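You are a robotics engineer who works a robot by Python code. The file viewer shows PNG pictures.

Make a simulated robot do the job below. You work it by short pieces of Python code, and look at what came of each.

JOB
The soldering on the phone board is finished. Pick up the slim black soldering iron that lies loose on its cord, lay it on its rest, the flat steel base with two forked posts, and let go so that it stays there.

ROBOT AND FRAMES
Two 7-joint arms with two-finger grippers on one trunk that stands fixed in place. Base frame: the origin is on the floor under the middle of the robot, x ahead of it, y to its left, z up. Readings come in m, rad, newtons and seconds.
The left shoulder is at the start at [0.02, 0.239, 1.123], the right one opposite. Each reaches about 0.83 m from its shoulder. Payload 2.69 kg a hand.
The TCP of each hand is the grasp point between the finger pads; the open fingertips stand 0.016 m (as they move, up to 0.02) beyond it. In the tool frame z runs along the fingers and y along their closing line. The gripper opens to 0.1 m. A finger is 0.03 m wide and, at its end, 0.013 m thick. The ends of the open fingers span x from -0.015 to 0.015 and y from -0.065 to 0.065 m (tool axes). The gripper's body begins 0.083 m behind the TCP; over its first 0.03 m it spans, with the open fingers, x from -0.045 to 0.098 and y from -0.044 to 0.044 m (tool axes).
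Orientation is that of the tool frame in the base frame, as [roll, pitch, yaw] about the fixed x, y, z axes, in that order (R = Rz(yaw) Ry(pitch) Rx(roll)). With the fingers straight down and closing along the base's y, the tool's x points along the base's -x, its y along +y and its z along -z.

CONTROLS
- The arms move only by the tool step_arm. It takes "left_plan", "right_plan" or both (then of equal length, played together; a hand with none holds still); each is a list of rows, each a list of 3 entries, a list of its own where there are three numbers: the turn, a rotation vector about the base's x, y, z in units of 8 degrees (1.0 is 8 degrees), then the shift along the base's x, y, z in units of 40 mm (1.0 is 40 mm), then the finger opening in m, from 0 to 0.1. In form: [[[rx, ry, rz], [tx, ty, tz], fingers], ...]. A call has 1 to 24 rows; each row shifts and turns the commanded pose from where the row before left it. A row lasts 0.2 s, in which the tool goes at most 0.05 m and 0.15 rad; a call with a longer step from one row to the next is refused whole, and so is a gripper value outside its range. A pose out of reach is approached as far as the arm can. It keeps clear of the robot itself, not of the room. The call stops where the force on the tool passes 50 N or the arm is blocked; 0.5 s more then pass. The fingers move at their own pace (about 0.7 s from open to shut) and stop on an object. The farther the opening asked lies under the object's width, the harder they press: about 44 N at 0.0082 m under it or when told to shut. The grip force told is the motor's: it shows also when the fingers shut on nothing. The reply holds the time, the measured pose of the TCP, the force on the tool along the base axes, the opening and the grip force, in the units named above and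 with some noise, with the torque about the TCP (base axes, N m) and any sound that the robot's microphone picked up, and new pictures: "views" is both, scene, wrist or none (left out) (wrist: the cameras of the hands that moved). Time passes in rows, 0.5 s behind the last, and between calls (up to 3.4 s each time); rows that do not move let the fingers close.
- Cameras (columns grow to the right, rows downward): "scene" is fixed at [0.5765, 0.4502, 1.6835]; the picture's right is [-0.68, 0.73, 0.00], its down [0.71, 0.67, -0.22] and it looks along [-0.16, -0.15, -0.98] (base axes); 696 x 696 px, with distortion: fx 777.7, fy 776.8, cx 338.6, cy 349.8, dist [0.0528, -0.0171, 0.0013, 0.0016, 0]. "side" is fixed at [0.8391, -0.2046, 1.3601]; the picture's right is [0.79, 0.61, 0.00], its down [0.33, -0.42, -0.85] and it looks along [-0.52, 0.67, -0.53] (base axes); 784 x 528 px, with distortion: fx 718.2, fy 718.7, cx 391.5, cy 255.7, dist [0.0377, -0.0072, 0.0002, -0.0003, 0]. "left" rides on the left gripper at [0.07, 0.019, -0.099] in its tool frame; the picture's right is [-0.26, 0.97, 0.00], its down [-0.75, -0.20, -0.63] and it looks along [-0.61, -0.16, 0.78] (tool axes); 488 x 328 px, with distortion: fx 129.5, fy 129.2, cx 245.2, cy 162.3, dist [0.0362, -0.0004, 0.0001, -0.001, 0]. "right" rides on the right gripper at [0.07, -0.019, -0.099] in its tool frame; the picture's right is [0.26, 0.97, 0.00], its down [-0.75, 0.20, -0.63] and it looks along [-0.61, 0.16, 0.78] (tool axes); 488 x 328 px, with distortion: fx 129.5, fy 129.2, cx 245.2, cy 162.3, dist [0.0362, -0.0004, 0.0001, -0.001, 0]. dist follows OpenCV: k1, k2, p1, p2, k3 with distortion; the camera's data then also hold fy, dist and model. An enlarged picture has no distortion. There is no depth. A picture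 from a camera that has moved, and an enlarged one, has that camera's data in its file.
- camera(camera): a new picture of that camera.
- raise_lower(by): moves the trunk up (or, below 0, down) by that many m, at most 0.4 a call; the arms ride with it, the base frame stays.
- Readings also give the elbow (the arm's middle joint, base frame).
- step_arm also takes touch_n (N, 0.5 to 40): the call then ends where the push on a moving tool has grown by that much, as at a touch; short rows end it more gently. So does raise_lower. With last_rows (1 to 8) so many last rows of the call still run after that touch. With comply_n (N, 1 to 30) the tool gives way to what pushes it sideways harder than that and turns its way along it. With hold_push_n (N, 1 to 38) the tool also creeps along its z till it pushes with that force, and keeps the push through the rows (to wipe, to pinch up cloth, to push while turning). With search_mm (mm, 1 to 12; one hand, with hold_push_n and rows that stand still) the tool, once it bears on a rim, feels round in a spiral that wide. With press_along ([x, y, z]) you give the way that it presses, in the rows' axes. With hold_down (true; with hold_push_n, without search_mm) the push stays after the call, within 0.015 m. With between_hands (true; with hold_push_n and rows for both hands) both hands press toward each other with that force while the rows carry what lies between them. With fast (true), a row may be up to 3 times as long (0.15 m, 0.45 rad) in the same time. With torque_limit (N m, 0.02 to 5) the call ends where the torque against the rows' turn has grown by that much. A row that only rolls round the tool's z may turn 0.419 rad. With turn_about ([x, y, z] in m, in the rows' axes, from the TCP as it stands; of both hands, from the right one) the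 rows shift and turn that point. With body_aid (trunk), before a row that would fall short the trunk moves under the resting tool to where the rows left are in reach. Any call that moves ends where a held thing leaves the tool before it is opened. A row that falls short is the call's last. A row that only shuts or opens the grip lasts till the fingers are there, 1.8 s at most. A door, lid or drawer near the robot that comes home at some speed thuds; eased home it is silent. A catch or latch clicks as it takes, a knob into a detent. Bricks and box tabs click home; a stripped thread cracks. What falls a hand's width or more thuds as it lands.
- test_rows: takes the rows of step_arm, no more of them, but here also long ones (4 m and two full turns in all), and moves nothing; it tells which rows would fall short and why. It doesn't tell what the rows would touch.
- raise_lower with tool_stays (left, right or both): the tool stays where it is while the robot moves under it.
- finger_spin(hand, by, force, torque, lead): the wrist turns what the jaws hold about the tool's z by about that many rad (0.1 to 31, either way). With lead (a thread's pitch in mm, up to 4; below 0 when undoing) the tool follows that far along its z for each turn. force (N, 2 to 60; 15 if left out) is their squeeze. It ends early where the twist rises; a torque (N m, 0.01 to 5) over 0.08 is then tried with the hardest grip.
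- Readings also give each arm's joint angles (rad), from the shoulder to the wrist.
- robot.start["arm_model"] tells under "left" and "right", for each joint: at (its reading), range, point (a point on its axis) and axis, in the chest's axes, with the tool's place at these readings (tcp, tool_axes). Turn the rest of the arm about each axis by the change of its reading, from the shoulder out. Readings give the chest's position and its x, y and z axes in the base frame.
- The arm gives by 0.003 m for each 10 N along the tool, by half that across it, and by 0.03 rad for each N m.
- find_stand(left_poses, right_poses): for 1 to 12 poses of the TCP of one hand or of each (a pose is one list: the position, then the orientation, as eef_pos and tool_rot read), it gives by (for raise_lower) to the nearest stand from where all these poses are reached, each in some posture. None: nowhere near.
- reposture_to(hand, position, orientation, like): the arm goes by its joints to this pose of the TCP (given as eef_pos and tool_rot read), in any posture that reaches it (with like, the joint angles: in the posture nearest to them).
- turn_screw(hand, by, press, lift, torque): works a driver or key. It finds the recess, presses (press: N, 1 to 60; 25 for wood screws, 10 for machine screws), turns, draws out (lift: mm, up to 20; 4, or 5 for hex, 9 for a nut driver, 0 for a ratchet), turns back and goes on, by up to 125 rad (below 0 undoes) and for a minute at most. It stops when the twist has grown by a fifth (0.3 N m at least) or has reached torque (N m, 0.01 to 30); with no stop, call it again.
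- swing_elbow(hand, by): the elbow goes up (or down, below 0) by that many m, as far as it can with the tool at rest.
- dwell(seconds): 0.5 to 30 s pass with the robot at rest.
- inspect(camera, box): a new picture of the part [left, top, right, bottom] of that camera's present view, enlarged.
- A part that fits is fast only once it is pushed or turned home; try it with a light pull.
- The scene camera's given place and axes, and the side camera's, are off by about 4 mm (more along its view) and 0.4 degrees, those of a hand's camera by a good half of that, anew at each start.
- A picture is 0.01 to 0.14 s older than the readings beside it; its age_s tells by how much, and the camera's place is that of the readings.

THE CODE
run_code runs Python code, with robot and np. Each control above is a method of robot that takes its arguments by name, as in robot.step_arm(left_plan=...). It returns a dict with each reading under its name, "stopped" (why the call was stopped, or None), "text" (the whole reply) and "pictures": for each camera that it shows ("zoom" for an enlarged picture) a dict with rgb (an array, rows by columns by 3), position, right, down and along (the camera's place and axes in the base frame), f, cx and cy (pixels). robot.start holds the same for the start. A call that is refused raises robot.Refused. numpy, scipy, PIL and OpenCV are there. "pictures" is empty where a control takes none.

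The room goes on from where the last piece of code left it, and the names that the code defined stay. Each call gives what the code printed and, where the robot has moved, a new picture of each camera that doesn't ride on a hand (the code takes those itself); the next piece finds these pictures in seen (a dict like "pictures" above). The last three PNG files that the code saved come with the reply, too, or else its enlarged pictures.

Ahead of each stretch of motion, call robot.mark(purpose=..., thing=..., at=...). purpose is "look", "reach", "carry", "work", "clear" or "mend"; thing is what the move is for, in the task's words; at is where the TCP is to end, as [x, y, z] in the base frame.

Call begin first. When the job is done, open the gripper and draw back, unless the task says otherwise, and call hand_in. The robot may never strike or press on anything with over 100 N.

Request:
begin()

```text
The code runs in /workdir/runs/start0.
time: 0.0
left_eef_pos: [0.2986, 0.3099, 0.9891]
left_tool_rot: [-3.14, 0.0, -3.138]
left_force: [-0.5, -0.2, -0.7]
left_ft_torque: [0.01, -0.02, -0.02]
left_opening: 0.1
left_finger_force: 0.2
left_joint angles: [2.991, 0.122, -0.223, 2.407, -0.148, -0.55, -0.113]
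left_elbow: [0.097, 0.2827, 1.434]
right_eef_pos: [0.4299, 0.032, 1.0205]
right_tool_rot: [-3.139, 0.0, -3.14]
right_force: [-0.9, -0.3, 0.2]
right_ft_torque: [-0.02, -0.01, 0.03]
right_opening: 0.1002
right_finger_force: 0.0
right_joint angles: [2.021, 0.124, 1.351, 1.541, 2.009, 1.436, -1.803]
right_elbow: [0.3141, -0.2508, 1.2571]
trunk travel left (down, up): [-0.35, 0.34]
chest position: [0.0194, 0.0002, 1.1233]
chest axes: [[0.9999, 0.0003, -0.0172], [-0.0003, 1.0, 0.0], [0.0172, 0.0001, 0.9999]]
at 0 s; pictures: scene, side
```

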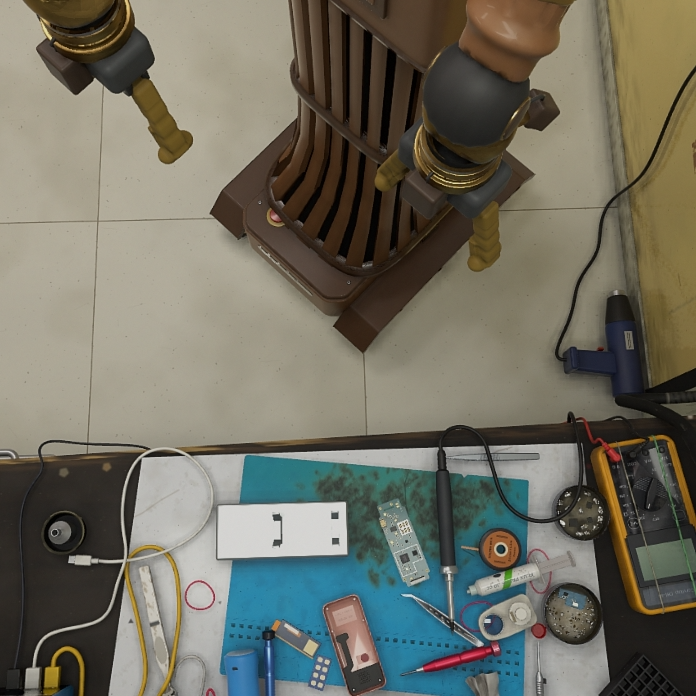

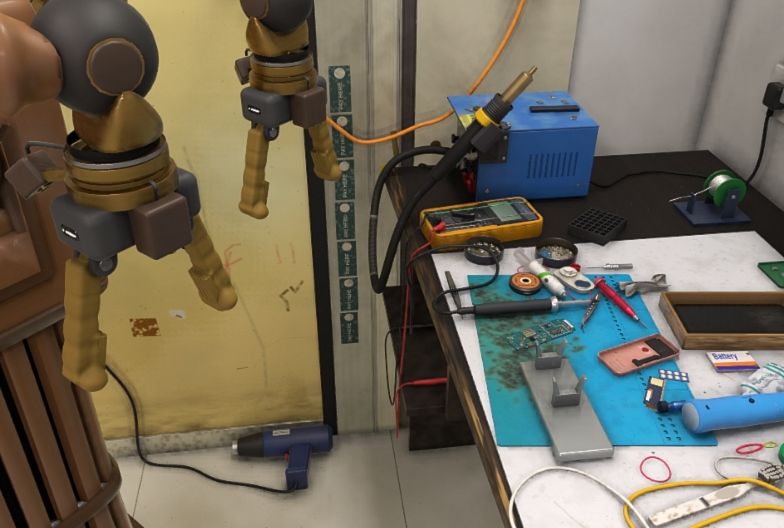

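```python
import numpy as np, cv2
from PIL import Image
print(robot.start.keys())
for k,v in robot.start['pictures'].items():
    print(k,{a:(b if a!='rgb' else b.shape) for a,b in v.items()})
Z={}
def zoom(cam,box,name):
    r=robot.inspect(camera=cam,box=box)
    p=r['pictures']['zoom']; Z[name]=p
    Image.fromarray(p['rgb']).save(name+'.png')
    print(name,{a:(b if a!='rgb' else b.shape) for a,b in p.items()})
    return p
zoom('scene',[380,410,600,660],'s_iron')
zoom('scene',[205,465,365,595],'s_rest')
zoom('side',[490,320,640,470],'d_rest')
```

```text
dict_keys(['stopped', 'text', 'time', 'left_eef_pos', 'left_tool_rot', 'left_force', 'left_ft_torque', 'left_opening', 'left_finger_force', 'left_joint angles', 'left_elbow', 'right_eef_pos', 'right_tool_rot', 'right_force', 'right_ft_torque', 'right_opening', 'right_finger_force', 'right_joint angles', 'right_elbow', 'trunk travel left (down, up)', 'chest position', 'chest axes', 'pictures', 'arm_model'])
scene {'position': array([0.5765, 0.4502, 1.6835]), 'right': array([-0.6842,  0.7293,  0.    ]), 'down': array([ 0.7117,  0.6677, -0.2181]), 'along': array([-0.1591, -0.1492, -0.9759]), 'f': 777.7, 'cx': 338.6, 'cy': 349.8, 'fy': 776.8, 'dist': array([ 0.0528, -0.0171,  0.0013,  0.0016,  0.    ]), 'model': 'radial', 'age_s': 0.091, 'rgb': (696, 696, 3)}
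right {'position': array([0.3595, 0.0145, 1.118 ]), 'right': array([-2.589e-01,  9.659e-01, -7.000e-04]), 'down': array([0.7505, 0.2016, 0.6295]), 'along': array([ 0.6081,  0.1624, -0.777 ]), 'f': 129.5, 'cx': 245.2, 'cy': 162.3, 'fy': 129.2, 'dist': array([ 0.0362, -0.0004,  0.0001, -0.001 ,  0.    ]), 'model': 'radial', 'age_s': 0.08, 'rgb': (328, 488, 3)}
left {'position': array([0.2285, 0.327 , 1.0852]), 'right': array([ 0.2576,  0.9662, -0.0018]), 'down': array([ 0.7515, -0.1991,  0.6289]), 'along': array([ 0.6074, -0.1633, -0.7775]), 'f': 129.5, 'cx': 245.2, 'cy': 162.3, 'fy': 129.2, 'dist': array([ 0.0362, -0.0004,  0.0001, -0.001 ,  0.    ]), 'model': 'radial', 'age_s': 0.078, 'rgb': (328, 488, 3)}
side {'position': array([ 0.8391, -0.2046,  1.3601]), 'right': array([0.7892, 0.6141, 0.    ]), 'down': array([ 0.3283, -0.4219, -0.8452]), 'along': array([-0.519 ,  0.667 , -0.5345]), 'f': 718.2, 'cx': 391.5, 'cy': 255.7, 'fy': 718.7, 'dist': array([ 0.0377, -0.0072,  0.0002, -0.0003,  0.    ]), 'model': 'radial', 'age_s': 0.075, 'rgb': (528, 784, 3)}
s_iron {'position': array([0.5765, 0.4502, 1.6835]), 'right': array([-0.6842,  0.7293,  0.    ]), 'down': array([ 0.7117,  0.6677, -0.2181]), 'along': array([-0.1591, -0.1492, -0.9759]), 'f': 2183.4, 'cx': -73.6, 'cy': -167.7, 'age_s': 0.091, 'rgb': (696, 696, 3)}
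s_rest {'position': array([0.5765, 0.4502, 1.6835]), 'right': array([-0.6842,  0.7293,  0.    ]), 'down': array([ 0.7117,  0.6677, -0.2181]), 'along': array([-0.1591, -0.1492, -0.9759]), 'f': 3389.9, 'cx': 581.1, 'cy': -434.5, 'age_s': 0.091, 'rgb': (696, 696, 3)}
d_rest {'position': array([ 0.8391, -0.2046,  1.3601]), 'right': array([0.7892, 0.6141, 0.    ]), 'down': array([ 0.3283, -0.4219, -0.8452]), 'along': array([-0.519 ,  0.667 , -0.5345]), 'f': 2535.3, 'cx': -218.0, 'cy': -226.0, 'age_s': 0.075, 'rgb': (527, 784, 3)}
at 0 s; pictures: s_iron.png, s_rest.png, d_rest.png
```

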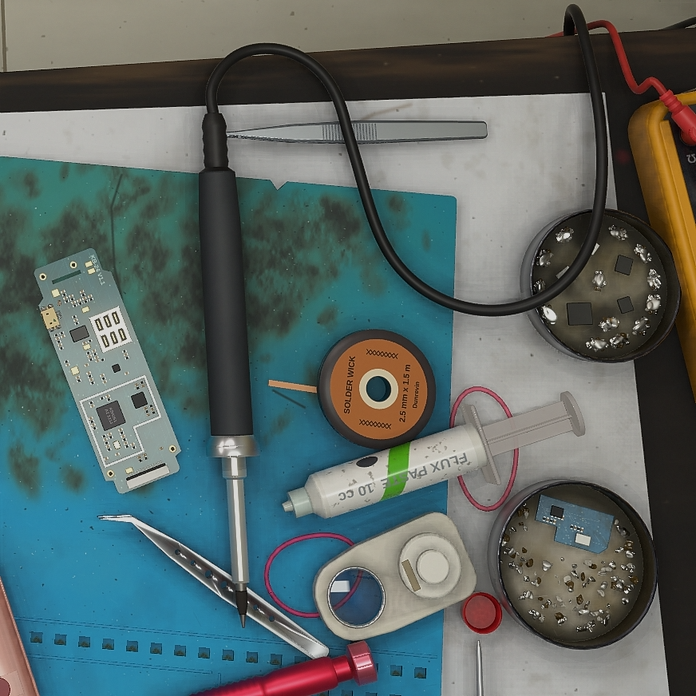

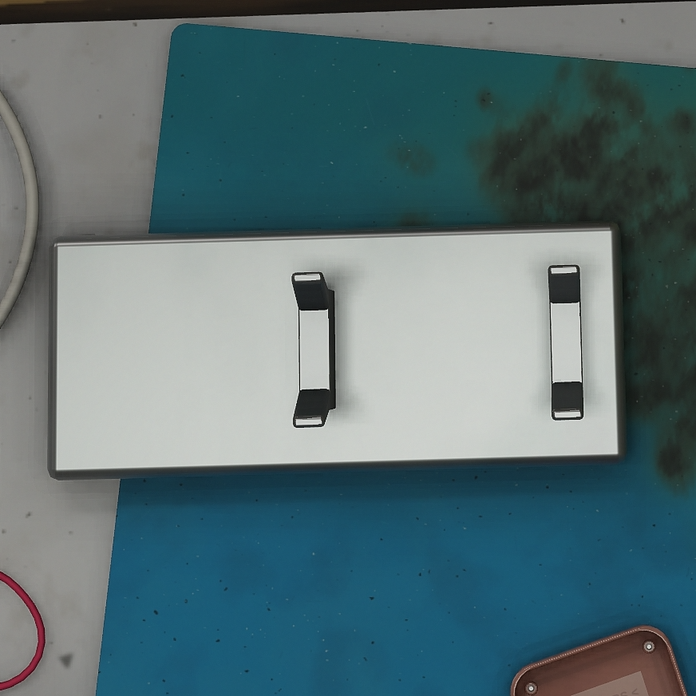

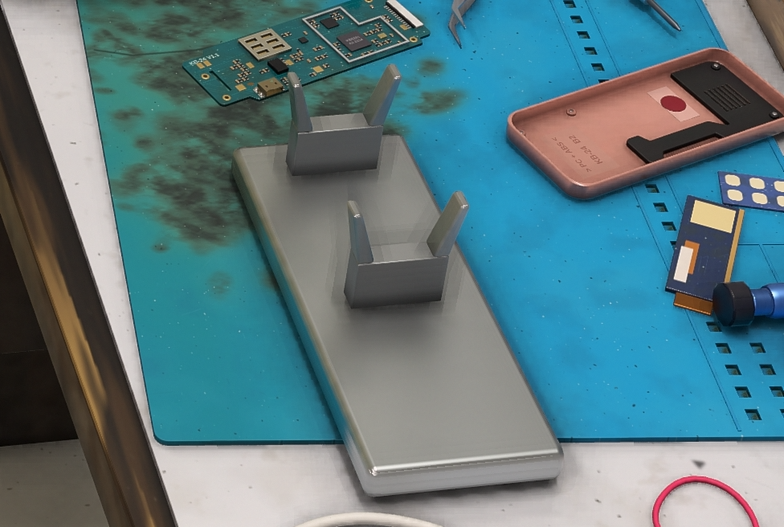

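```python
zoom('side',[420,230,630,370],'d_iron')
zoom('side',[370,180,570,460],'d_cord')
zoom('scene',[510,380,660,530],'s_cord')
```

```text
d_iron {'position': array([ 0.8391, -0.2046,  1.3601]), 'right': array([0.7892, 0.6141, 0.    ]), 'down': array([ 0.3283, -0.4219, -0.8452]), 'along': array([-0.519 ,  0.667 , -0.5345]), 'f': 2692.6, 'cx': -107.0, 'cy': 97.6, 'age_s': 0.075, 'rgb': (527, 784, 3)}
d_cord {'position': array([ 0.8391, -0.2046,  1.3601]), 'right': array([0.7892, 0.6141, 0.    ]), 'down': array([ 0.3283, -0.4219, -0.8452]), 'along': array([-0.519 ,  0.667 , -0.5345]), 'f': 1356.1, 'cx': 244.1, 'cy': 142.6, 'age_s': 0.075, 'rgb': (527, 784, 3)}
s_cord {'position': array([0.5765, 0.4502, 1.6835]), 'right': array([-0.6842,  0.7293,  0.    ]), 'down': array([ 0.7117,  0.6677, -0.2181]), 'along': array([-0.1591, -0.1492, -0.9759]), 'f': 3623.0, 'cx': -789.4, 'cy': -138.7, 'age_s': 0.091, 'rgb': (696, 696, 3)}
at 0 s; pictures: d_iron.png, d_cord.png, s_cord.png
```

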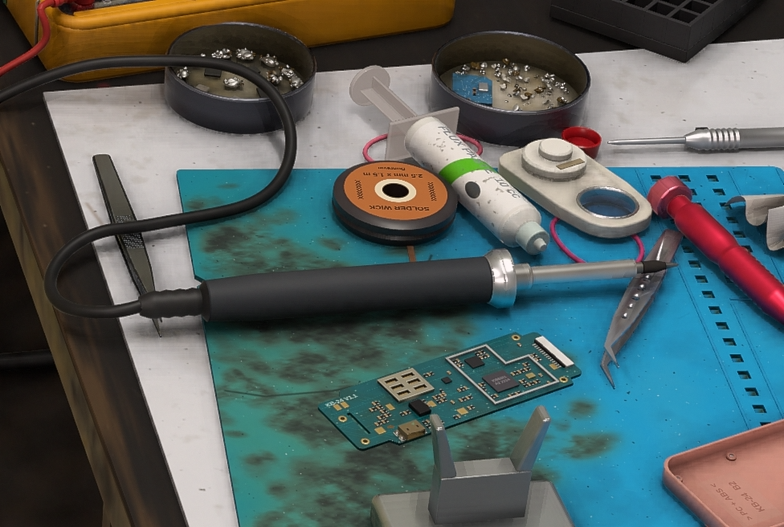

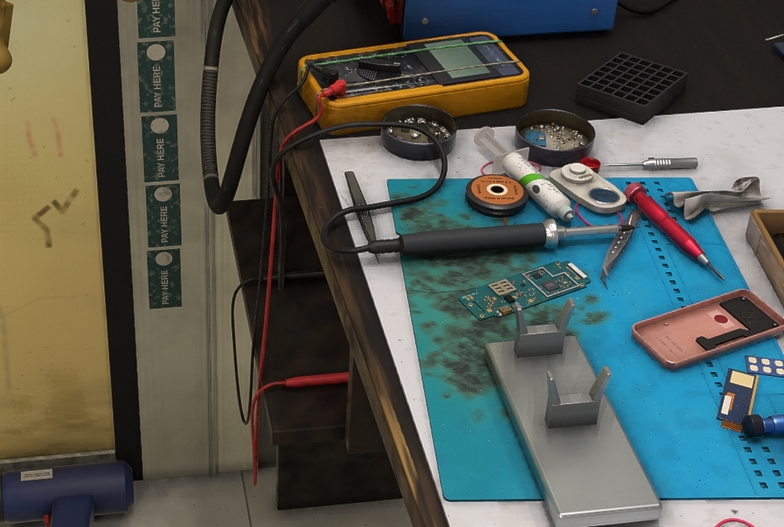

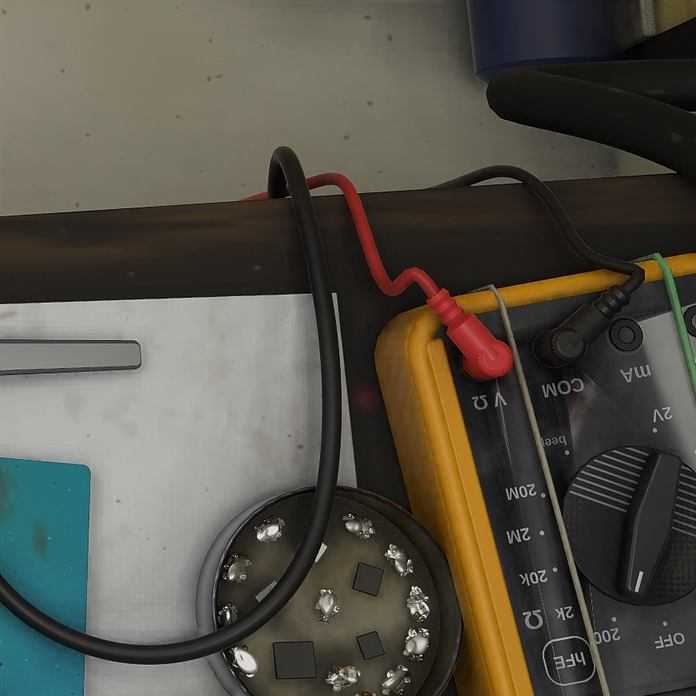

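```python
def ray(p,u,v):
    if 'dist' in p and p.get('dist') is not None:
        K=np.array([[p['f'],0,p['cx']],[0,p.get('fy',p['f']),p['cy']],[0,0,1]])
        x,y=cv2.undistortPoints(np.array([[[u,v]]],float),K,np.array(p['dist']))[0,0]
    else:
        x,y=(u-p['cx'])/p['f'],(v-p['cy'])/p['f']
    d=x*np.array(p['right'])+y*np.array(p['down'])+np.array(p['along'])
    return np.array(p['position']),d/np.linalg.norm(d)
def tri(*obs):
    A=np.zeros((3,3));b=np.zeros(3);R=[]
    for p,u,v in obs:
        o,d=ray(p,u,v);M=np.eye(3)-np.outer(d,d);A+=M;b+=M@o;R.append((o,M))
    X=np.linalg.solve(A,b)
    return X,[round(float(np.linalg.norm(M@(X-o))),4) for o,M in R]
def onz(p,u,v,z):
    o,d=ray(p,u,v);return o+d*(z-o[2])/d[2]
def proj(p,X):
    X=np.array(X,float)-p['position']
    x,y,z=X@p['right'],X@p['down'],X@p['along']
    x/=z;y/=z
    if p.get('dist') is not None:
        k1,k2,p1,p2,k3=p['dist'];r2=x*x+y*y;c=1+k1*r2+k2*r2*r2
        x,y=x*c+2*p1*x*y+p2*(r2+2*x*x),y*c+p1*(r2+2*y*y)+2*p2*x*y
    return np.array([p['f']*x+p['cx'],p.get('fy',p['f'])*y+p['cy']])
np.set_printoptions(precision=4,suppress=True)
si,sr,di,dr=Z['s_iron'],Z['s_rest'],Z['d_iron'],Z['d_rest']
for n,a,b in [('tip',(243,628),(678,265)),('tipbase',(241,591),(641,267)),('collar/handle',(233,436),(492,279)),('handle end',(217,170),(205,300)),('relief end',(213,113),(141,303)),('mat corner',(456,197),(178,171)),('paper corner',(603,93),(44,92)),('wick',(378,388),(395,190)),('tweezer tip',(98,517),(614,387))]:
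    print(n,*tri((si,*a),(di,*b)))
for n,a,b in [('A prong near',(308,276),(353,203)),('A prong far',(309,423),(459,194)),('B prong near',(564,269),(293,74)),('B prong far',(568,415),(394,67)),
   ('A floor n-front',(299,310),(359,264)),('A floor far front',(301,390),(447,257)),('B floor near',(551,304),(297,133)),('B floor far',(553,382),(383,126)),
   ('base c1',(55,244),(372,470)),('base c2',(56,470),(560,450)),('base c3',(612,229),(237,150)),('base c4',(618,455),(399,137)),('mat corner',(178,25),(160,442))]:
    print(n,*tri((sr,*a),(dr,*b)))
```

```text
tip [0.5732 0.6216 0.7699] [0.0045, 0.0045]
tipbase [0.5631 0.6117 0.7701] [0.0047, 0.0047]
collar/handle [0.5217 0.5704 0.7699] [0.0036, 0.0036]
handle end [0.4455 0.4946 0.7694] [0.0045, 0.0045]
relief end [0.429  0.4776 0.7703] [0.0048, 0.0048]
mat corner [0.3832 0.5754 0.7576] [0.0051, 0.0051]
paper corner [0.3064 0.5925 0.7564] [0.0058, 0.0058]
wick [0.4662 0.6002 0.7701] [0.0049, 0.0049]
tweezer tip [0.5815 0.5525 0.7593] [0.0045, 0.0045]
A prong near [0.6115 0.3907 0.8119] [0.0039, 0.0039]
A prong far [0.6366 0.4158 0.8118] [0.0043, 0.0043]
B prong near [0.5659 0.4364 0.8125] [0.0042, 0.0042]
B prong far [0.5911 0.4616 0.8121] [0.0042, 0.0042]
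A floor n-front [0.6183 0.3926 0.7878] [0.006, 0.006]
A floor far front [0.6362 0.4088 0.7902] [0.0016, 0.0016]
B floor near [0.5721 0.4386 0.7876] [0.0067, 0.0067]
B floor far [0.5906 0.4544 0.7909] [0.0016, 0.0016]
base c1 [0.6533 0.3332 0.7679] [0.0039, 0.0039]
base c2 [0.6946 0.3749 0.7688] [0.0031, 0.0031]
base c3 [0.5488 0.4377 0.7686] [0.0047, 0.0047]
base c4 [0.5905 0.4787 0.7691] [0.0041, 0.0041]
mat corner [0.5906 0.3144 0.7545] [0.0035, 0.0035]
at 0 s; pictures: none, as the robot has not moved
```

```python
L0=robot.start['pictures']['left'];R0=robot.start['pictures']['right']
pts=[(0.5732,0.6216,0.77),(0.429,0.4776,0.77),(0.6115,0.3907,0.812),(0.5488,0.4377,0.7686),(0.6946,0.3749,0.7688),(0.3832,0.5754,0.7576)]
for p in pts: print(proj(L0,p),proj(R0,p))
zoom('left',[290,115,410,215],'l0_iron')
zoom('left',[250,105,335,175],'l0_rest')
zoom('right',[290,130,400,220],'r0')
```

```text
[367.6901 163.0167] [388.333  179.4553]
[320.912  132.6639] [394.5966 136.7692]
[293.3555 193.2098] [331.9074 183.2961]
[303.7818 168.3196] [349.649  164.4632]
[286.8835 197.6389] [309.2259 187.793 ]
[367.0692 101.8852] [437.1446 127.9714]
l0_iron {'position': array([0.2285, 0.327 , 1.0852]), 'right': array([ 0.2576,  0.9662, -0.0018]), 'down': array([ 0.7515, -0.1991,  0.6289]), 'along': array([ 0.6074, -0.1633, -0.7775]), 'f': 426.7, 'cx': -88.1, 'cy': 154.9, 'age_s': 0.078, 'rgb': (327, 488, 3)}
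l0_rest {'position': array([0.2285, 0.327 , 1.0852]), 'right': array([ 0.2576,  0.9662, -0.0018]), 'down': array([ 0.7515, -0.1991,  0.6289]), 'along': array([ 0.6074, -0.1633, -0.7775]), 'f': 608.1, 'cx': 25.0, 'cy': 267.7, 'age_s': 0.078, 'rgb': (327, 488, 3)}
r0 {'position': array([0.3595, 0.0145, 1.118 ]), 'right': array([-0.2589,  0.9659, -0.0007]), 'down': array([0.7505, 0.2016, 0.6295]), 'along': array([ 0.6081,  0.1624, -0.777 ]), 'f': 474.4, 'cx': -109.0, 'cy': 117.9, 'age_s': 0.08, 'rgb': (327, 488, 3)}
at 0 s; pictures: l0_iron.png, l0_rest.png, r0.png
```

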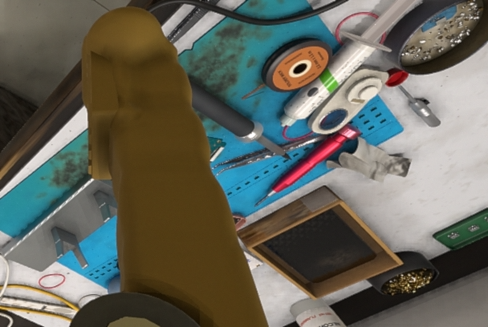

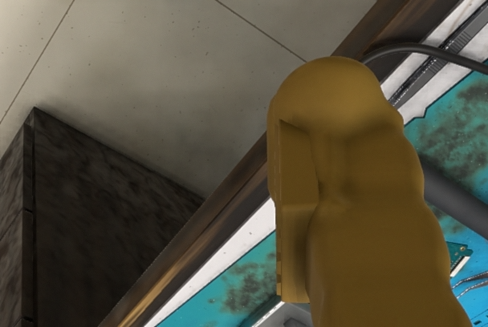

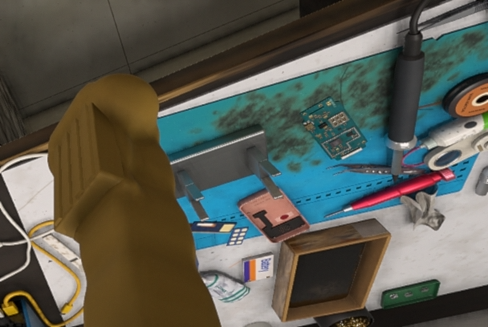

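```python
def zoom2(cam,box,name,scale=2):
    r=robot.inspect(camera=cam,box=box)
    p=r['pictures']['zoom']; Z[name]=p
    im=Image.fromarray(p['rgb']); im=im.resize((im.width*scale,im.height*scale),Image.BICUBIC); im.save(name+'.png')
    print(name,p['f'],p['cx'],p['cy'],p['rgb'].shape)
    return p
zoom2('left',[335,108,415,165],'l0_b')
zoom2('right',[315,150,395,204],'r0_b')
zoom2('right',[375,110,455,184],'r0_c')
```

```text
l0_b 758.2 -486.4 311.9 (327, 488, 3)
r0_b 792.4 -407.4 74.9 (327, 488, 3)
r0_c 592.2 -488.4 231.1 (327, 488, 3)
at 0 s; pictures: l0_b.png, r0_b.png, r0_c.png
```

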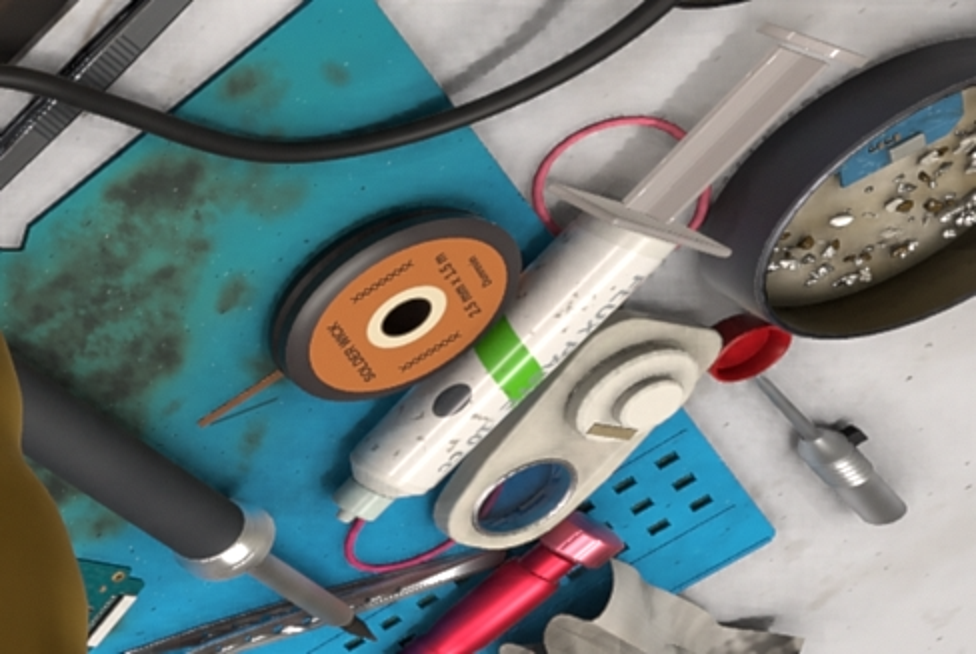

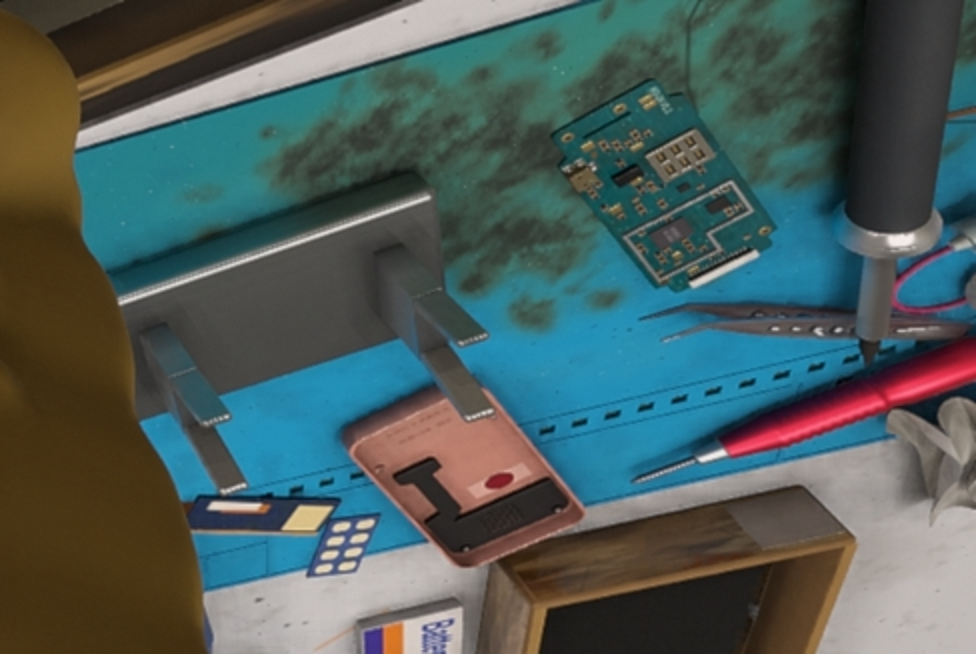

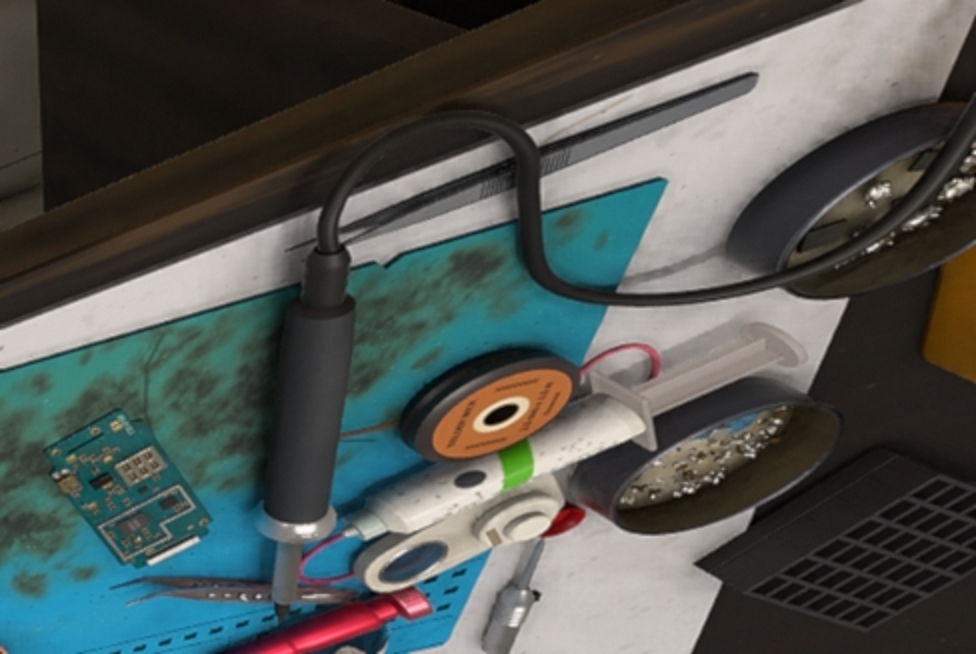

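```python
from scipy.optimize import least_squares
from scipy.spatial.transform import Rotation as Rot
CAM={'s':'scene','d':'side','l':'left','r':'right'}
def h(u,v): return ((u+0.5)/2-0.5,(v+0.5)/2-0.5)
OBS={
'tip':[('s_iron',243,628),('d_iron',678,265),('l0_b',*h(376,640)),('r0_b',*h(868,366))],
'wick':[('s_iron',378,388),('d_iron',395,190),('l0_b',*h(406,317)),('r0_c',*h(501,414))],
'wicktail':[('s_iron',268,383),('l0_b',*h(200,424))],
'matc':[('s_iron',456,197),('d_iron',178,171),('r0_c',*h(666,180))],
'notch':[('s_iron',278,190),('r0_c',*h(383,268)),('l0_b',*h(24,248))],
'tw':[('s_iron',98,517),('d_iron',614,387),('r0_b',*h(662,341))],
'An':[('s_rest',308,276),('d_rest',353,203),('r0_b',*h(217,420))],
'Af':[('s_rest',309,423),('d_rest',459,194),('r0_b',*h(233,489))],
'Bn':[('s_rest',564,269),('d_rest',293,74),('r0_b',*h(474,340))],
'Bf':[('s_rest',568,415),('d_rest',394,67),('r0_b',*h(480,415))],
'matc2':[('s_rest',178,25),('d_rest',160,442)],
'dot':[('s_iron',367,462),('d_iron',473,189),('l0_b',*h(452,401)),('r0_c',*h(469,479))],
'hend':[('s_iron',217,170),('d_iron',205,300)],
'relief':[('s_iron',213,113),('d_iron',141,303),('r0_c',*h(328,250))],
'collar':[('s_iron',233,436),('d_iron',492,279)],
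'twend':[('s_iron',487,129),('d_iron',102,156),('r0_c',*h(756,82))],
}
def corr(p,c):
    # c: dt(3), rotvec(3) in camera axes
    M=np.array([p['right'],p['down'],p['along']]).T
    U,_,Vt=np.linalg.svd(M);M=U@Vt
    M2=M@Rot.from_rotvec(c[3:]).as_matrix()
    q=dict(p);q['position']=np.array(p['position'])+M@c[:3];q['right'],q['down'],q['along']=M2.T
    return q
def BA(OBS,extra=None,verbose=True):
    names=list(OBS);cams='sdlr'
    X0=np.array([tri(*[(Z[n],u,v) for n,u,v in OBS[k]])[0] for k in names])
    sig={'s':[.003,.003,.006]+[.005]*3,'d':[.003,.003,.006]+[.005]*3,'l':[.0018,.0018,.003]+[.003]*3,'r':[.0018,.0018,.003]+[.003]*3}
    def f(x):
        C={c:x[6*i:6*i+6] for i,c in enumerate(cams)};X=x[24:].reshape(-1,3);r=[]
        cache={}
        for k,P in zip(names,X):
            for n,u,v in OBS[k]:
                if n not in cache: cache[n]=corr(Z[n],C[n[0]])
                r+=list((proj(cache[n],P)-[u,v])/1.5)
        for c in cams: r+=list(C[c]/sig[c])
        if extra: r+=list(extra(dict(zip(names,X))))
        return np.array(r)
    s=least_squares(f,np.r_[np.zeros(24),X0.ravel()],x_scale=0.003,loss='soft_l1')
    C={c:s.x[6*i:6*i+6] for i,c in enumerate(cams)};X=dict(zip(names,s.x[24:].reshape(-1,3)))
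    cov=np.linalg.inv(s.jac.T@s.jac);sd=np.sqrt(np.diag(cov))[24:].reshape(-1,3)
    if verbose:
        for c in C: print(c,C[c])
        for k,d in zip(names,sd): print(k,X[k],d,[np.round(proj(corr(Z[n],C[n[0]]),X[k])-[u,v],1).tolist() for n,u,v in OBS[k]])
    return C,X
ex=lambda X:[(X['matc'][2]-X['matc2'][2])/.0005,(X['notch'][2]-X['matc2'][2])/.0005,(X['An'][2]-X['Bf'][2])/.0005,(X['Af'][2]-X['Bn'][2])/.0005,(X['Af'][2]-X['An'][2])/.0005]
C,X=BA(OBS,ex)
```

```text
s [-0.0014 -0.0036 -0.0008  0.003  -0.0054 -0.0015]
d [ 0.0011  0.0011 -0.0023 -0.0033  0.0029  0.0013]
l [ 0.0004  0.0006 -0.0028 -0.0008  0.0015  0.0006]
r [ 0.0007 -0.0008  0.0022  0.0007 -0.0046 -0.0029]
tip [0.5765 0.6149 0.7696] [0.0029 0.0036 0.0036] [[0.3, -0.1], [-0.1, -0.1], [0.3, 0.4], [-0.8, -0.3]]
wick [0.4696 0.5935 0.77  ] [0.0026 0.0035 0.0037] [[0.4, -0.3], [0.1, 0.3], [-0.0, -0.0], [0.0, 0.7]]
wicktail [0.498  0.5612 0.7591] [0.0027 0.0033 0.0039] [[0.4, 0.1], [-0.3, 0.2]]
matc [0.3871 0.5686 0.7579] [0.0025 0.0035 0.0037] [[0.3, 0.1], [0.3, 0.6], [-0.1, -0.7]]
notch [0.4362 0.5124 0.7578] [0.0024 0.003  0.0037] [[-0.1, 0.2], [0.0, -0.2], [-0.1, -0.2]]
tw [0.5849 0.5454 0.7617] [0.0029 0.0033 0.0048] [[0.1, -0.4], [0.9, -4.1], [-9.1, -8.5]]
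An [0.6148 0.384  0.8131] [0.0028 0.0024 0.0032] [[0.0, 0.2], [-0.1, 0.6], [0.4, -0.4]]
Af [0.6401 0.409  0.8131] [0.0029 0.0025 0.0032] [[0.1, -1.3], [1.9, 0.3], [1.0, 0.3]]
Bn [0.5693 0.4297 0.8132] [0.0026 0.0026 0.0032] [[0.2, -0.1], [0.1, 0.7], [0.3, 0.2]]
Bf [0.5945 0.4548 0.8129] [0.0027 0.0027 0.0032] [[-0.0, -0.6], [0.5, 0.1], [0.6, 0.9]]
matc2 [0.5941 0.3074 0.7577] [0.0027 0.0024 0.0037] [[-1.0, 0.9], [-1.4, -1.3]]
dot [0.495  0.6085 0.7728] [0.0027 0.0036 0.0037] [[-0.1, -0.4], [0.1, 0.8], [0.3, -0.2], [0.5, 0.9]]
hend [0.4493 0.4877 0.7704] [0.0025 0.003  0.0037] [[-0.1, 0.4], [-0.4, -0.1]]
relief [0.4328 0.4707 0.7714] [0.0024 0.0029 0.0036] [[-0.1, -0.1], [0.1, 0.4], [0.6, 0.1]]
collar [0.5253 0.5637 0.7699] [0.0028 0.0034 0.0037] [[-0.6, 2.8], [-2.5, -0.2]]
twend [0.3564 0.5597 0.7579] [0.0024 0.0035 0.0039] [[0.2, -0.1], [-0.0, -0.6], [-0.7, -0.2]]
at 0 s; pictures: none, as the robot has not moved
```

```python
def cz(n): return corr(Z[n],C[n[0]])
cs=[(213,113),(213,85),(228,60),(260,48),(295,55),(325,80),(343,120),(355,170),(372,225),(400,270),(440,298),(490,310),(535,303),(570,277),(592,235),(601,180),(599,120),(590,65),(580,22),(573,8)]
cd=np.array([(141,305),(110,310),(80,308),(58,298),(50,280),(58,258),(80,239),(115,228),(160,222),(205,214),(245,203),(275,185),(289,160),(290,130),(278,100),(255,78),(220,65),(170,61),(120,62),(70,68),(35,80),(0,98)],float)
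from scipy.interpolate import splprep,splev
tck,_=splprep(cd.T,s=0);tt=np.linspace(0,1,600);cdd=np.array(splev(tt,tck)).T
S,D=cz('s_iron'),cz('d_iron')
for u,v in cs:
    res=[tri((S,u,v),(D,*q)) for q in cdd]
    e=np.array([r[1][0] for r in res])
    c=[i for i in range(1,len(e)-1) if e[i]<=e[i-1] and e[i]<e[i+1] and e[i]<0.002 and 0.755<res[i][0][2]<0.85]
    print((u,v),[(round(tt[i],2),res[i][0],e[i]) for i in c])
A=(X['An']+X['Af'])/2;B=(X['Bn']+X['Bf'])/2
print('A',A,'B',B,np.linalg.norm(A-B),np.degrees(np.arctan2(*(A-B)[1::-1])))
ax=X['tip']-X['relief'];print(np.degrees(np.arctan2(ax[1],ax[0])),ax)
print('hose',tri((corr(robot.start['pictures']['scene'],C['s']),617,401),(corr(robot.start['pictures']['side'],C['d']),378,292)))
print(robot.start['arm_model']['left'])
```

```text
(213, 113) [(np.float64(0.32), array([0.439 , 0.4698, 0.8108]), np.float64(0.0001))]
(213, 85) [(np.float64(0.05), array([0.4236, 0.463 , 0.7686]), np.float64(0.0001)), (np.float64(0.28), array([0.4304, 0.4623, 0.8094]), np.float64(0.0))]
(228, 60) [(np.float64(0.09), array([0.411 , 0.4607, 0.7657]), np.float64(0.0)), (np.float64(0.23), array([0.4175, 0.4602, 0.8019]), np.float64(0.0001))]
(260, 48) [(np.float64(0.12), array([0.3971, 0.4672, 0.7621]), np.float64(0.0001)), (np.float64(0.14), array([0.3971, 0.4666, 0.7671]), np.float64(0.0012)), (np.float64(0.14), array([0.3972, 0.4665, 0.7689]), np.float64(0.0014)), (np.float64(0.19), array([0.4013, 0.4668, 0.7835]), np.float64(0.0))]
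(295, 55) [(np.float64(0.14), array([0.3874, 0.4799, 0.7557]), np.float64(0.0006)), (np.float64(0.15), array([0.3879, 0.4797, 0.7589]), np.float64(0.0008)), (np.float64(0.18), array([0.3907, 0.4797, 0.7688]), np.float64(0.0))]
(325, 80) [(np.float64(0.21), array([0.3898, 0.4959, 0.7676]), np.float64(0.0001))]
(343, 120) [(np.float64(0.27), array([0.397 , 0.5124, 0.7666]), np.float64(0.0))]
(355, 170) [(np.float64(0.34), array([0.409 , 0.5297, 0.7652]), np.float64(0.0)), (np.float64(0.71), array([0.4235, 0.5225, 0.8452]), np.float64(0.0001))]
(372, 225) [(np.float64(0.41), array([0.4212, 0.5497, 0.7649]), np.float64(0.0)), (np.float64(0.65), array([0.4325, 0.5421, 0.8326]), np.float64(0.0001))]
(400, 270) [(np.float64(0.47), array([0.4271, 0.5701, 0.7644]), np.float64(0.0)), (np.float64(0.59), array([0.434 , 0.5644, 0.8072]), np.float64(0.0))]
(440, 298) [(np.float64(0.52), array([0.425 , 0.5889, 0.768 ]), np.float64(0.0)), (np.float64(0.54), array([0.4261, 0.5878, 0.7749]), np.float64(0.0)), (np.float64(0.54), array([0.4263, 0.5875, 0.7769]), np.float64(0.0001)), (np.float64(0.55), array([0.4265, 0.5872, 0.7783]), np.float64(0.0002)), (np.float64(0.55), array([0.4266, 0.5868, 0.7803]), np.float64(0.0004)), (np.float64(0.56), array([0.4267, 0.5864, 0.7822]), np.float64(0.0006)), (np.float64(0.56), array([0.4269, 0.5858, 0.7854]), np.float64(0.001))]
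(490, 310) [(np.float64(0.56), array([0.4149, 0.6066, 0.7695]), np.float64(0.0))]
(535, 303) [(np.float64(0.61), array([0.4011, 0.6172, 0.775 ]), np.float64(0.0001))]
(570, 277) [(np.float64(0.66), array([0.3841, 0.6204, 0.7781]), np.float64(0.0001))]
(592, 235) [(np.float64(0.73), array([0.3647, 0.6162, 0.7776]), np.float64(0.0001))]
(601, 180) [(np.float64(0.8), array([0.3445, 0.605 , 0.7757]), np.float64(0.0001))]
(599, 120) [(np.float64(0.88), array([0.3256, 0.589 , 0.7742]), np.float64(0.0001))]
(590, 65) [(np.float64(0.96), array([0.308 , 0.5729, 0.7658]), np.float64(0.0001))]
(580, 22) []
(573, 8) []
A [0.6275 0.3965 0.8131] B [0.5819 0.4423 0.813 ] 0.06459347493714693 -45.09726715428001
45.12499398718519 [ 0.1436  0.1443 -0.0018]
hose (array([0.1913, 0.6025, 0.6221]), [0.0037, 0.0037])
{'at': [2.99132, 0.12147, -0.22393, 2.40698, -0.1487, -0.54995, -0.11397], 'range': [[-1.15192, 2.96706], [-0.40143, 2.56563], [-2.56563, 2.56563], [0.03491, 2.51327], [-2.86234, 2.86234], [-2.00713, 2.00713], [-3.00197, 3.00197]], 'point': [[0.0006, 0.1697, 0.0004], [0.0006, 0.2388, 0.0004], [0.0134, 0.2505, 0.0956], [0.0715, 0.2843, 0.313], [0.1474, 0.2971, 0.2496], [0.2583, 0.3088, 0.0807], [0.2601, 0.3086, 0.0257]], 'axis': [[0.0, -1.0, 0.0], [-0.9912, 0.0, 0.1326], [-0.1316, -0.1211, -0.9839], [-0.2357, 0.9679, -0.0876], [-0.5477, -0.0578, 0.8347], [0.1142, -0.9934, 0.0061], [-0.0337, 0.0023, 0.9994]], 'slides': [False, False, False, False, False, False, False], 'tcp': [0.2652, 0.3083, -0.1242], 'tool_axes': [[-0.9994, -0.0006, -0.0337], [-0.0006, 1.0, -0.0023], [0.0337, -0.0023, -0.9994]]}
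at 0 s; pictures: none, as the robot has not moved
```

```python
def Rm(rpy): return Rot.from_euler('xyz',rpy)
def down(yawdeg): return Rot.from_euler('xyz',[np.pi,0,np.pi+np.radians(yawdeg)])
def rows_from(poses,p0,R0):
    rows=[];p,R=np.array(p0,float),R0
    for q,Q,g in poses:
        rows.append([list(map(float,(Q*R.inv()).as_rotvec()/np.radians(8))),list(map(float,(np.array(q)-p)/0.04)),float(g)])
        p,R=np.array(q,float),Q
    return rows
def ss(t): t=np.clip(t,0,1);return t*t*(3-2*t)
def slerp(R0,R1,t): return Rot.from_rotvec((R1*R0.inv()).as_rotvec()*t)*R0
u=np.array([np.cos(np.radians(45.1)),np.sin(np.radians(45.1)),0])
G=X['collar']-0.0475*u
p0=np.array(robot.start['left_eef_pos']);Rs=Rm(robot.start['left_tool_rot'])
H=np.array([G[0],G[1],0.845])
N=12;poses=[]
for i in range(1,N+1):
    t=i/N;q=p0+(H-p0)*ss(t/0.92);q[2]=p0[2]+(H[2]-p0[2])*ss(t)**1.4
    poses.append((q,slerp(Rs,down(45.1),ss(t/0.92)),0.1+(0.042-0.1)*ss(t/0.8)))
app=rows_from(poses,p0,Rs)
M=(A+B)/2
rest=[([G[0],G[1],0.78],down(45.1),0.042),([G[0],G[1],0.85],down(45.1),0.0),([M[0],M[1],0.85],down(-45.1),0.0),([M[0],M[1],0.808],down(-45.1),0.0),([M[0],M[1],0.92],down(-45.1),0.04)]
print(G,M,max(np.linalg.norm(r[1]) for r in app)*0.04)
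print(robot.test_rows(left_plan=rows_from(poses+rest,p0,Rs))['text'])
```

```text
[0.4917 0.5301 0.7699] [0.6047 0.4194 0.8131] 0.04355316662902641
every row is in reach
at 0 s; pictures: scene, side
```

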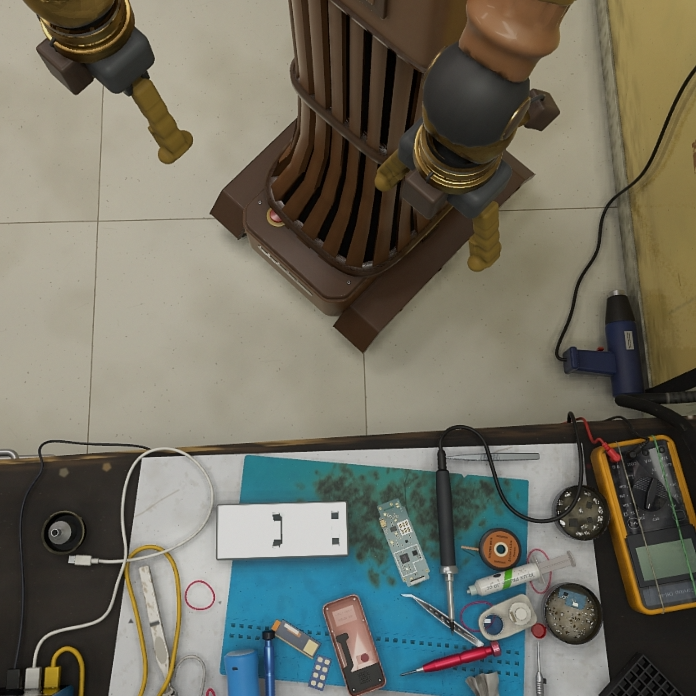

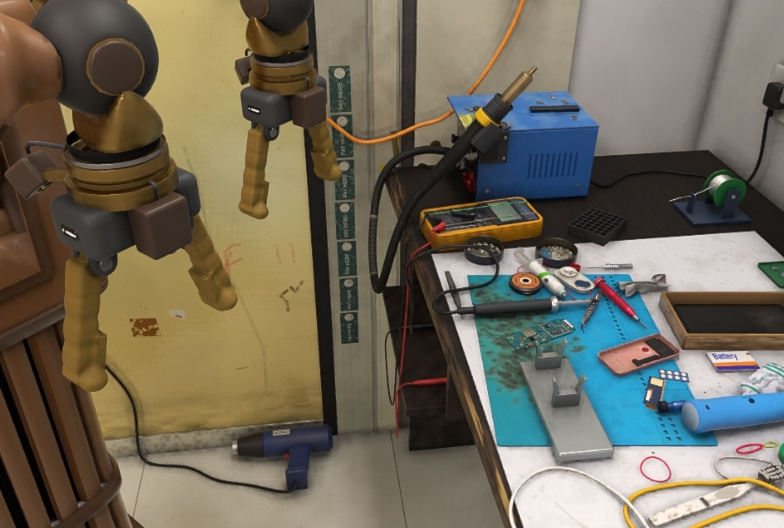

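```python
robot.mark(purpose='reach',thing='soldering iron',at=[float(G[0]),float(G[1]),0.779])
r=robot.step_arm(left_plan=app,views='wrist')
print(r['text'])
cmdp,cmdR=poses[-1][0],poses[-1][1]
L1=r['pictures']['left'];Z['l1']=L1
Image.fromarray(L1['rgb']).resize((976,656),Image.BICUBIC).save('l1.png')
for k in X: print(k,proj(L1,X[k]))
```

```text
time: 3.7
left_eef_pos: [0.4914, 0.5284, 0.8455]
left_tool_rot: [-3.14, -0.001, -2.357]
left_force: [-0.1, -0.2, 0.0]
left_ft_torque: [-0.03, 0.02, 0.0]
left_opening: 0.0426
left_finger_force: 0.1
left_joint angles: [2.101, 0.476, -0.319, 1.227, 0.087, -0.796, 0.159]
left_elbow: [0.2767, 0.3957, 1.242]
right_eef_pos: [0.4298, 0.0323, 1.0192]
right_tool_rot: [-3.139, -0.002, -3.14]
right_force: [-0.9, -1.0, 0.4]
right_ft_torque: [0.0, -0.02, -0.03]
right_opening: 0.1002
right_finger_force: 0.0
right_joint angles: [2.021, 0.127, 1.351, 1.545, 2.009, 1.436, -1.803]
right_elbow: [0.3122, -0.2545, 1.258]
left joints allow a turn about the tool's z of: [3.665, -3.316]
trunk travel left (down, up): [-0.35, 0.34]
chest position: [0.0194, 0.0002, 1.1233]
chest axes: [[0.9999, 0.0002, -0.0173], [-0.0002, 1.0, 0.0], [0.0173, 0.0, 0.9999]]
tip [261.2406 182.0076]
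wick [290.6658 134.3167]
wicktail [260.6509 136.0338]
matc [323.6687  58.7598]
notch [256.0054  75.837 ]
tw [227.8168 168.8996]
An [ 95.9085 164.0547]
Af [120.5951 182.4008]
Bn [141.0638 153.5623]
Bf [160.941  173.8479]
matc2 [ 54.4604 102.7086]
dot [287.1794 152.0399]
hend [231.5004  76.1547]
relief [223.0313  47.6232]
collar [253.0696 152.9952]
twend [346.2381  13.7861]
at 4 s; pictures: scene, side, l1.png
```

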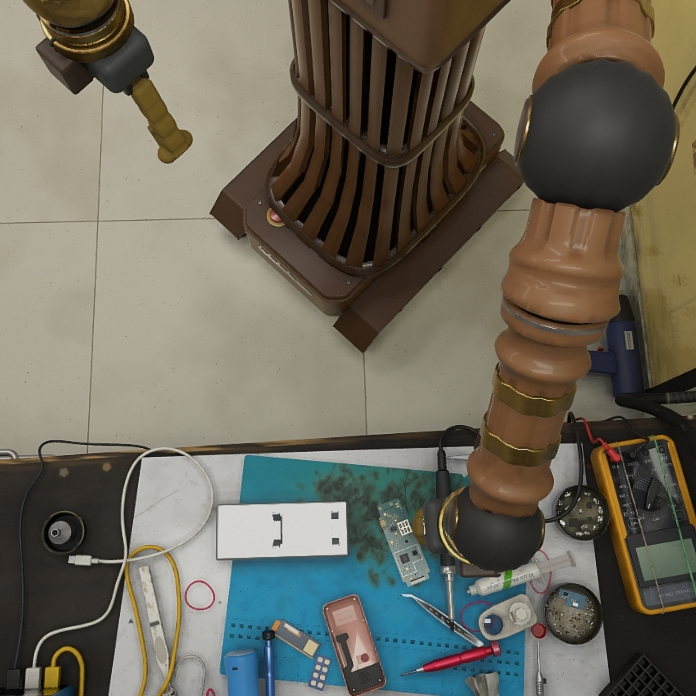

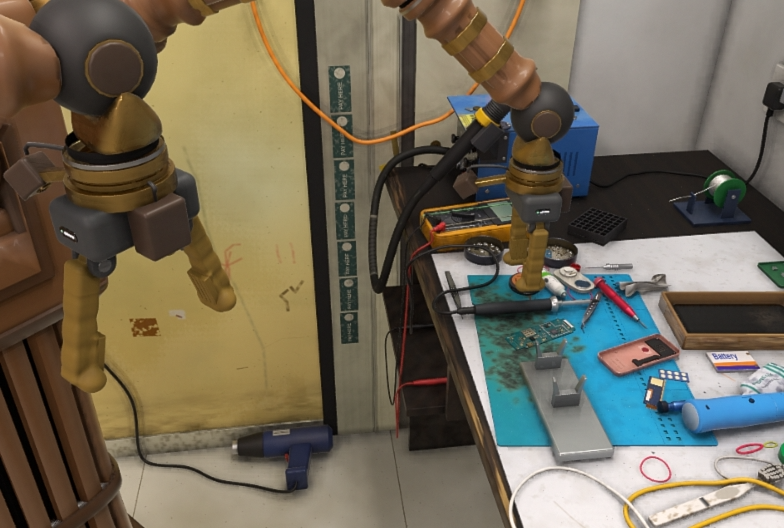

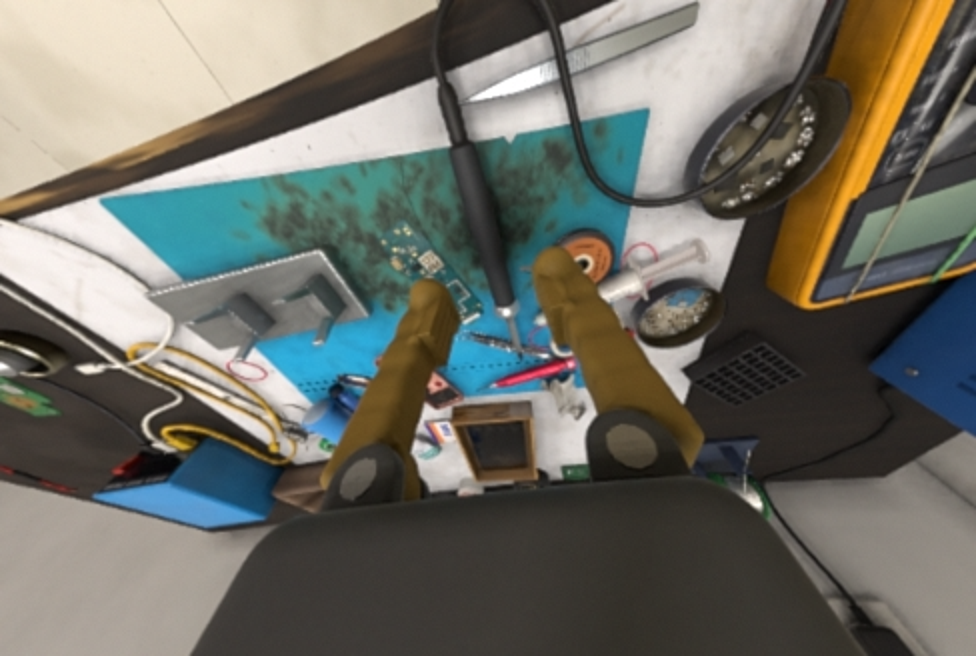

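```python
zoom2('left',[200,110,320,190],'l1_a')
zoom2('left',[200,10,350,110],'l1_b')
zoom2('left',[70,115,190,195],'l1_c')
```

```text
l1_a 531.2 184.2 213.7 (327, 488, 3)
l1_b 430.2 148.4 490.8 (327, 488, 3)
l1_c 534.6 697.0 193.4 (327, 488, 3)
at 4 s; pictures: l1_a.png, l1_b.png, l1_c.png
```

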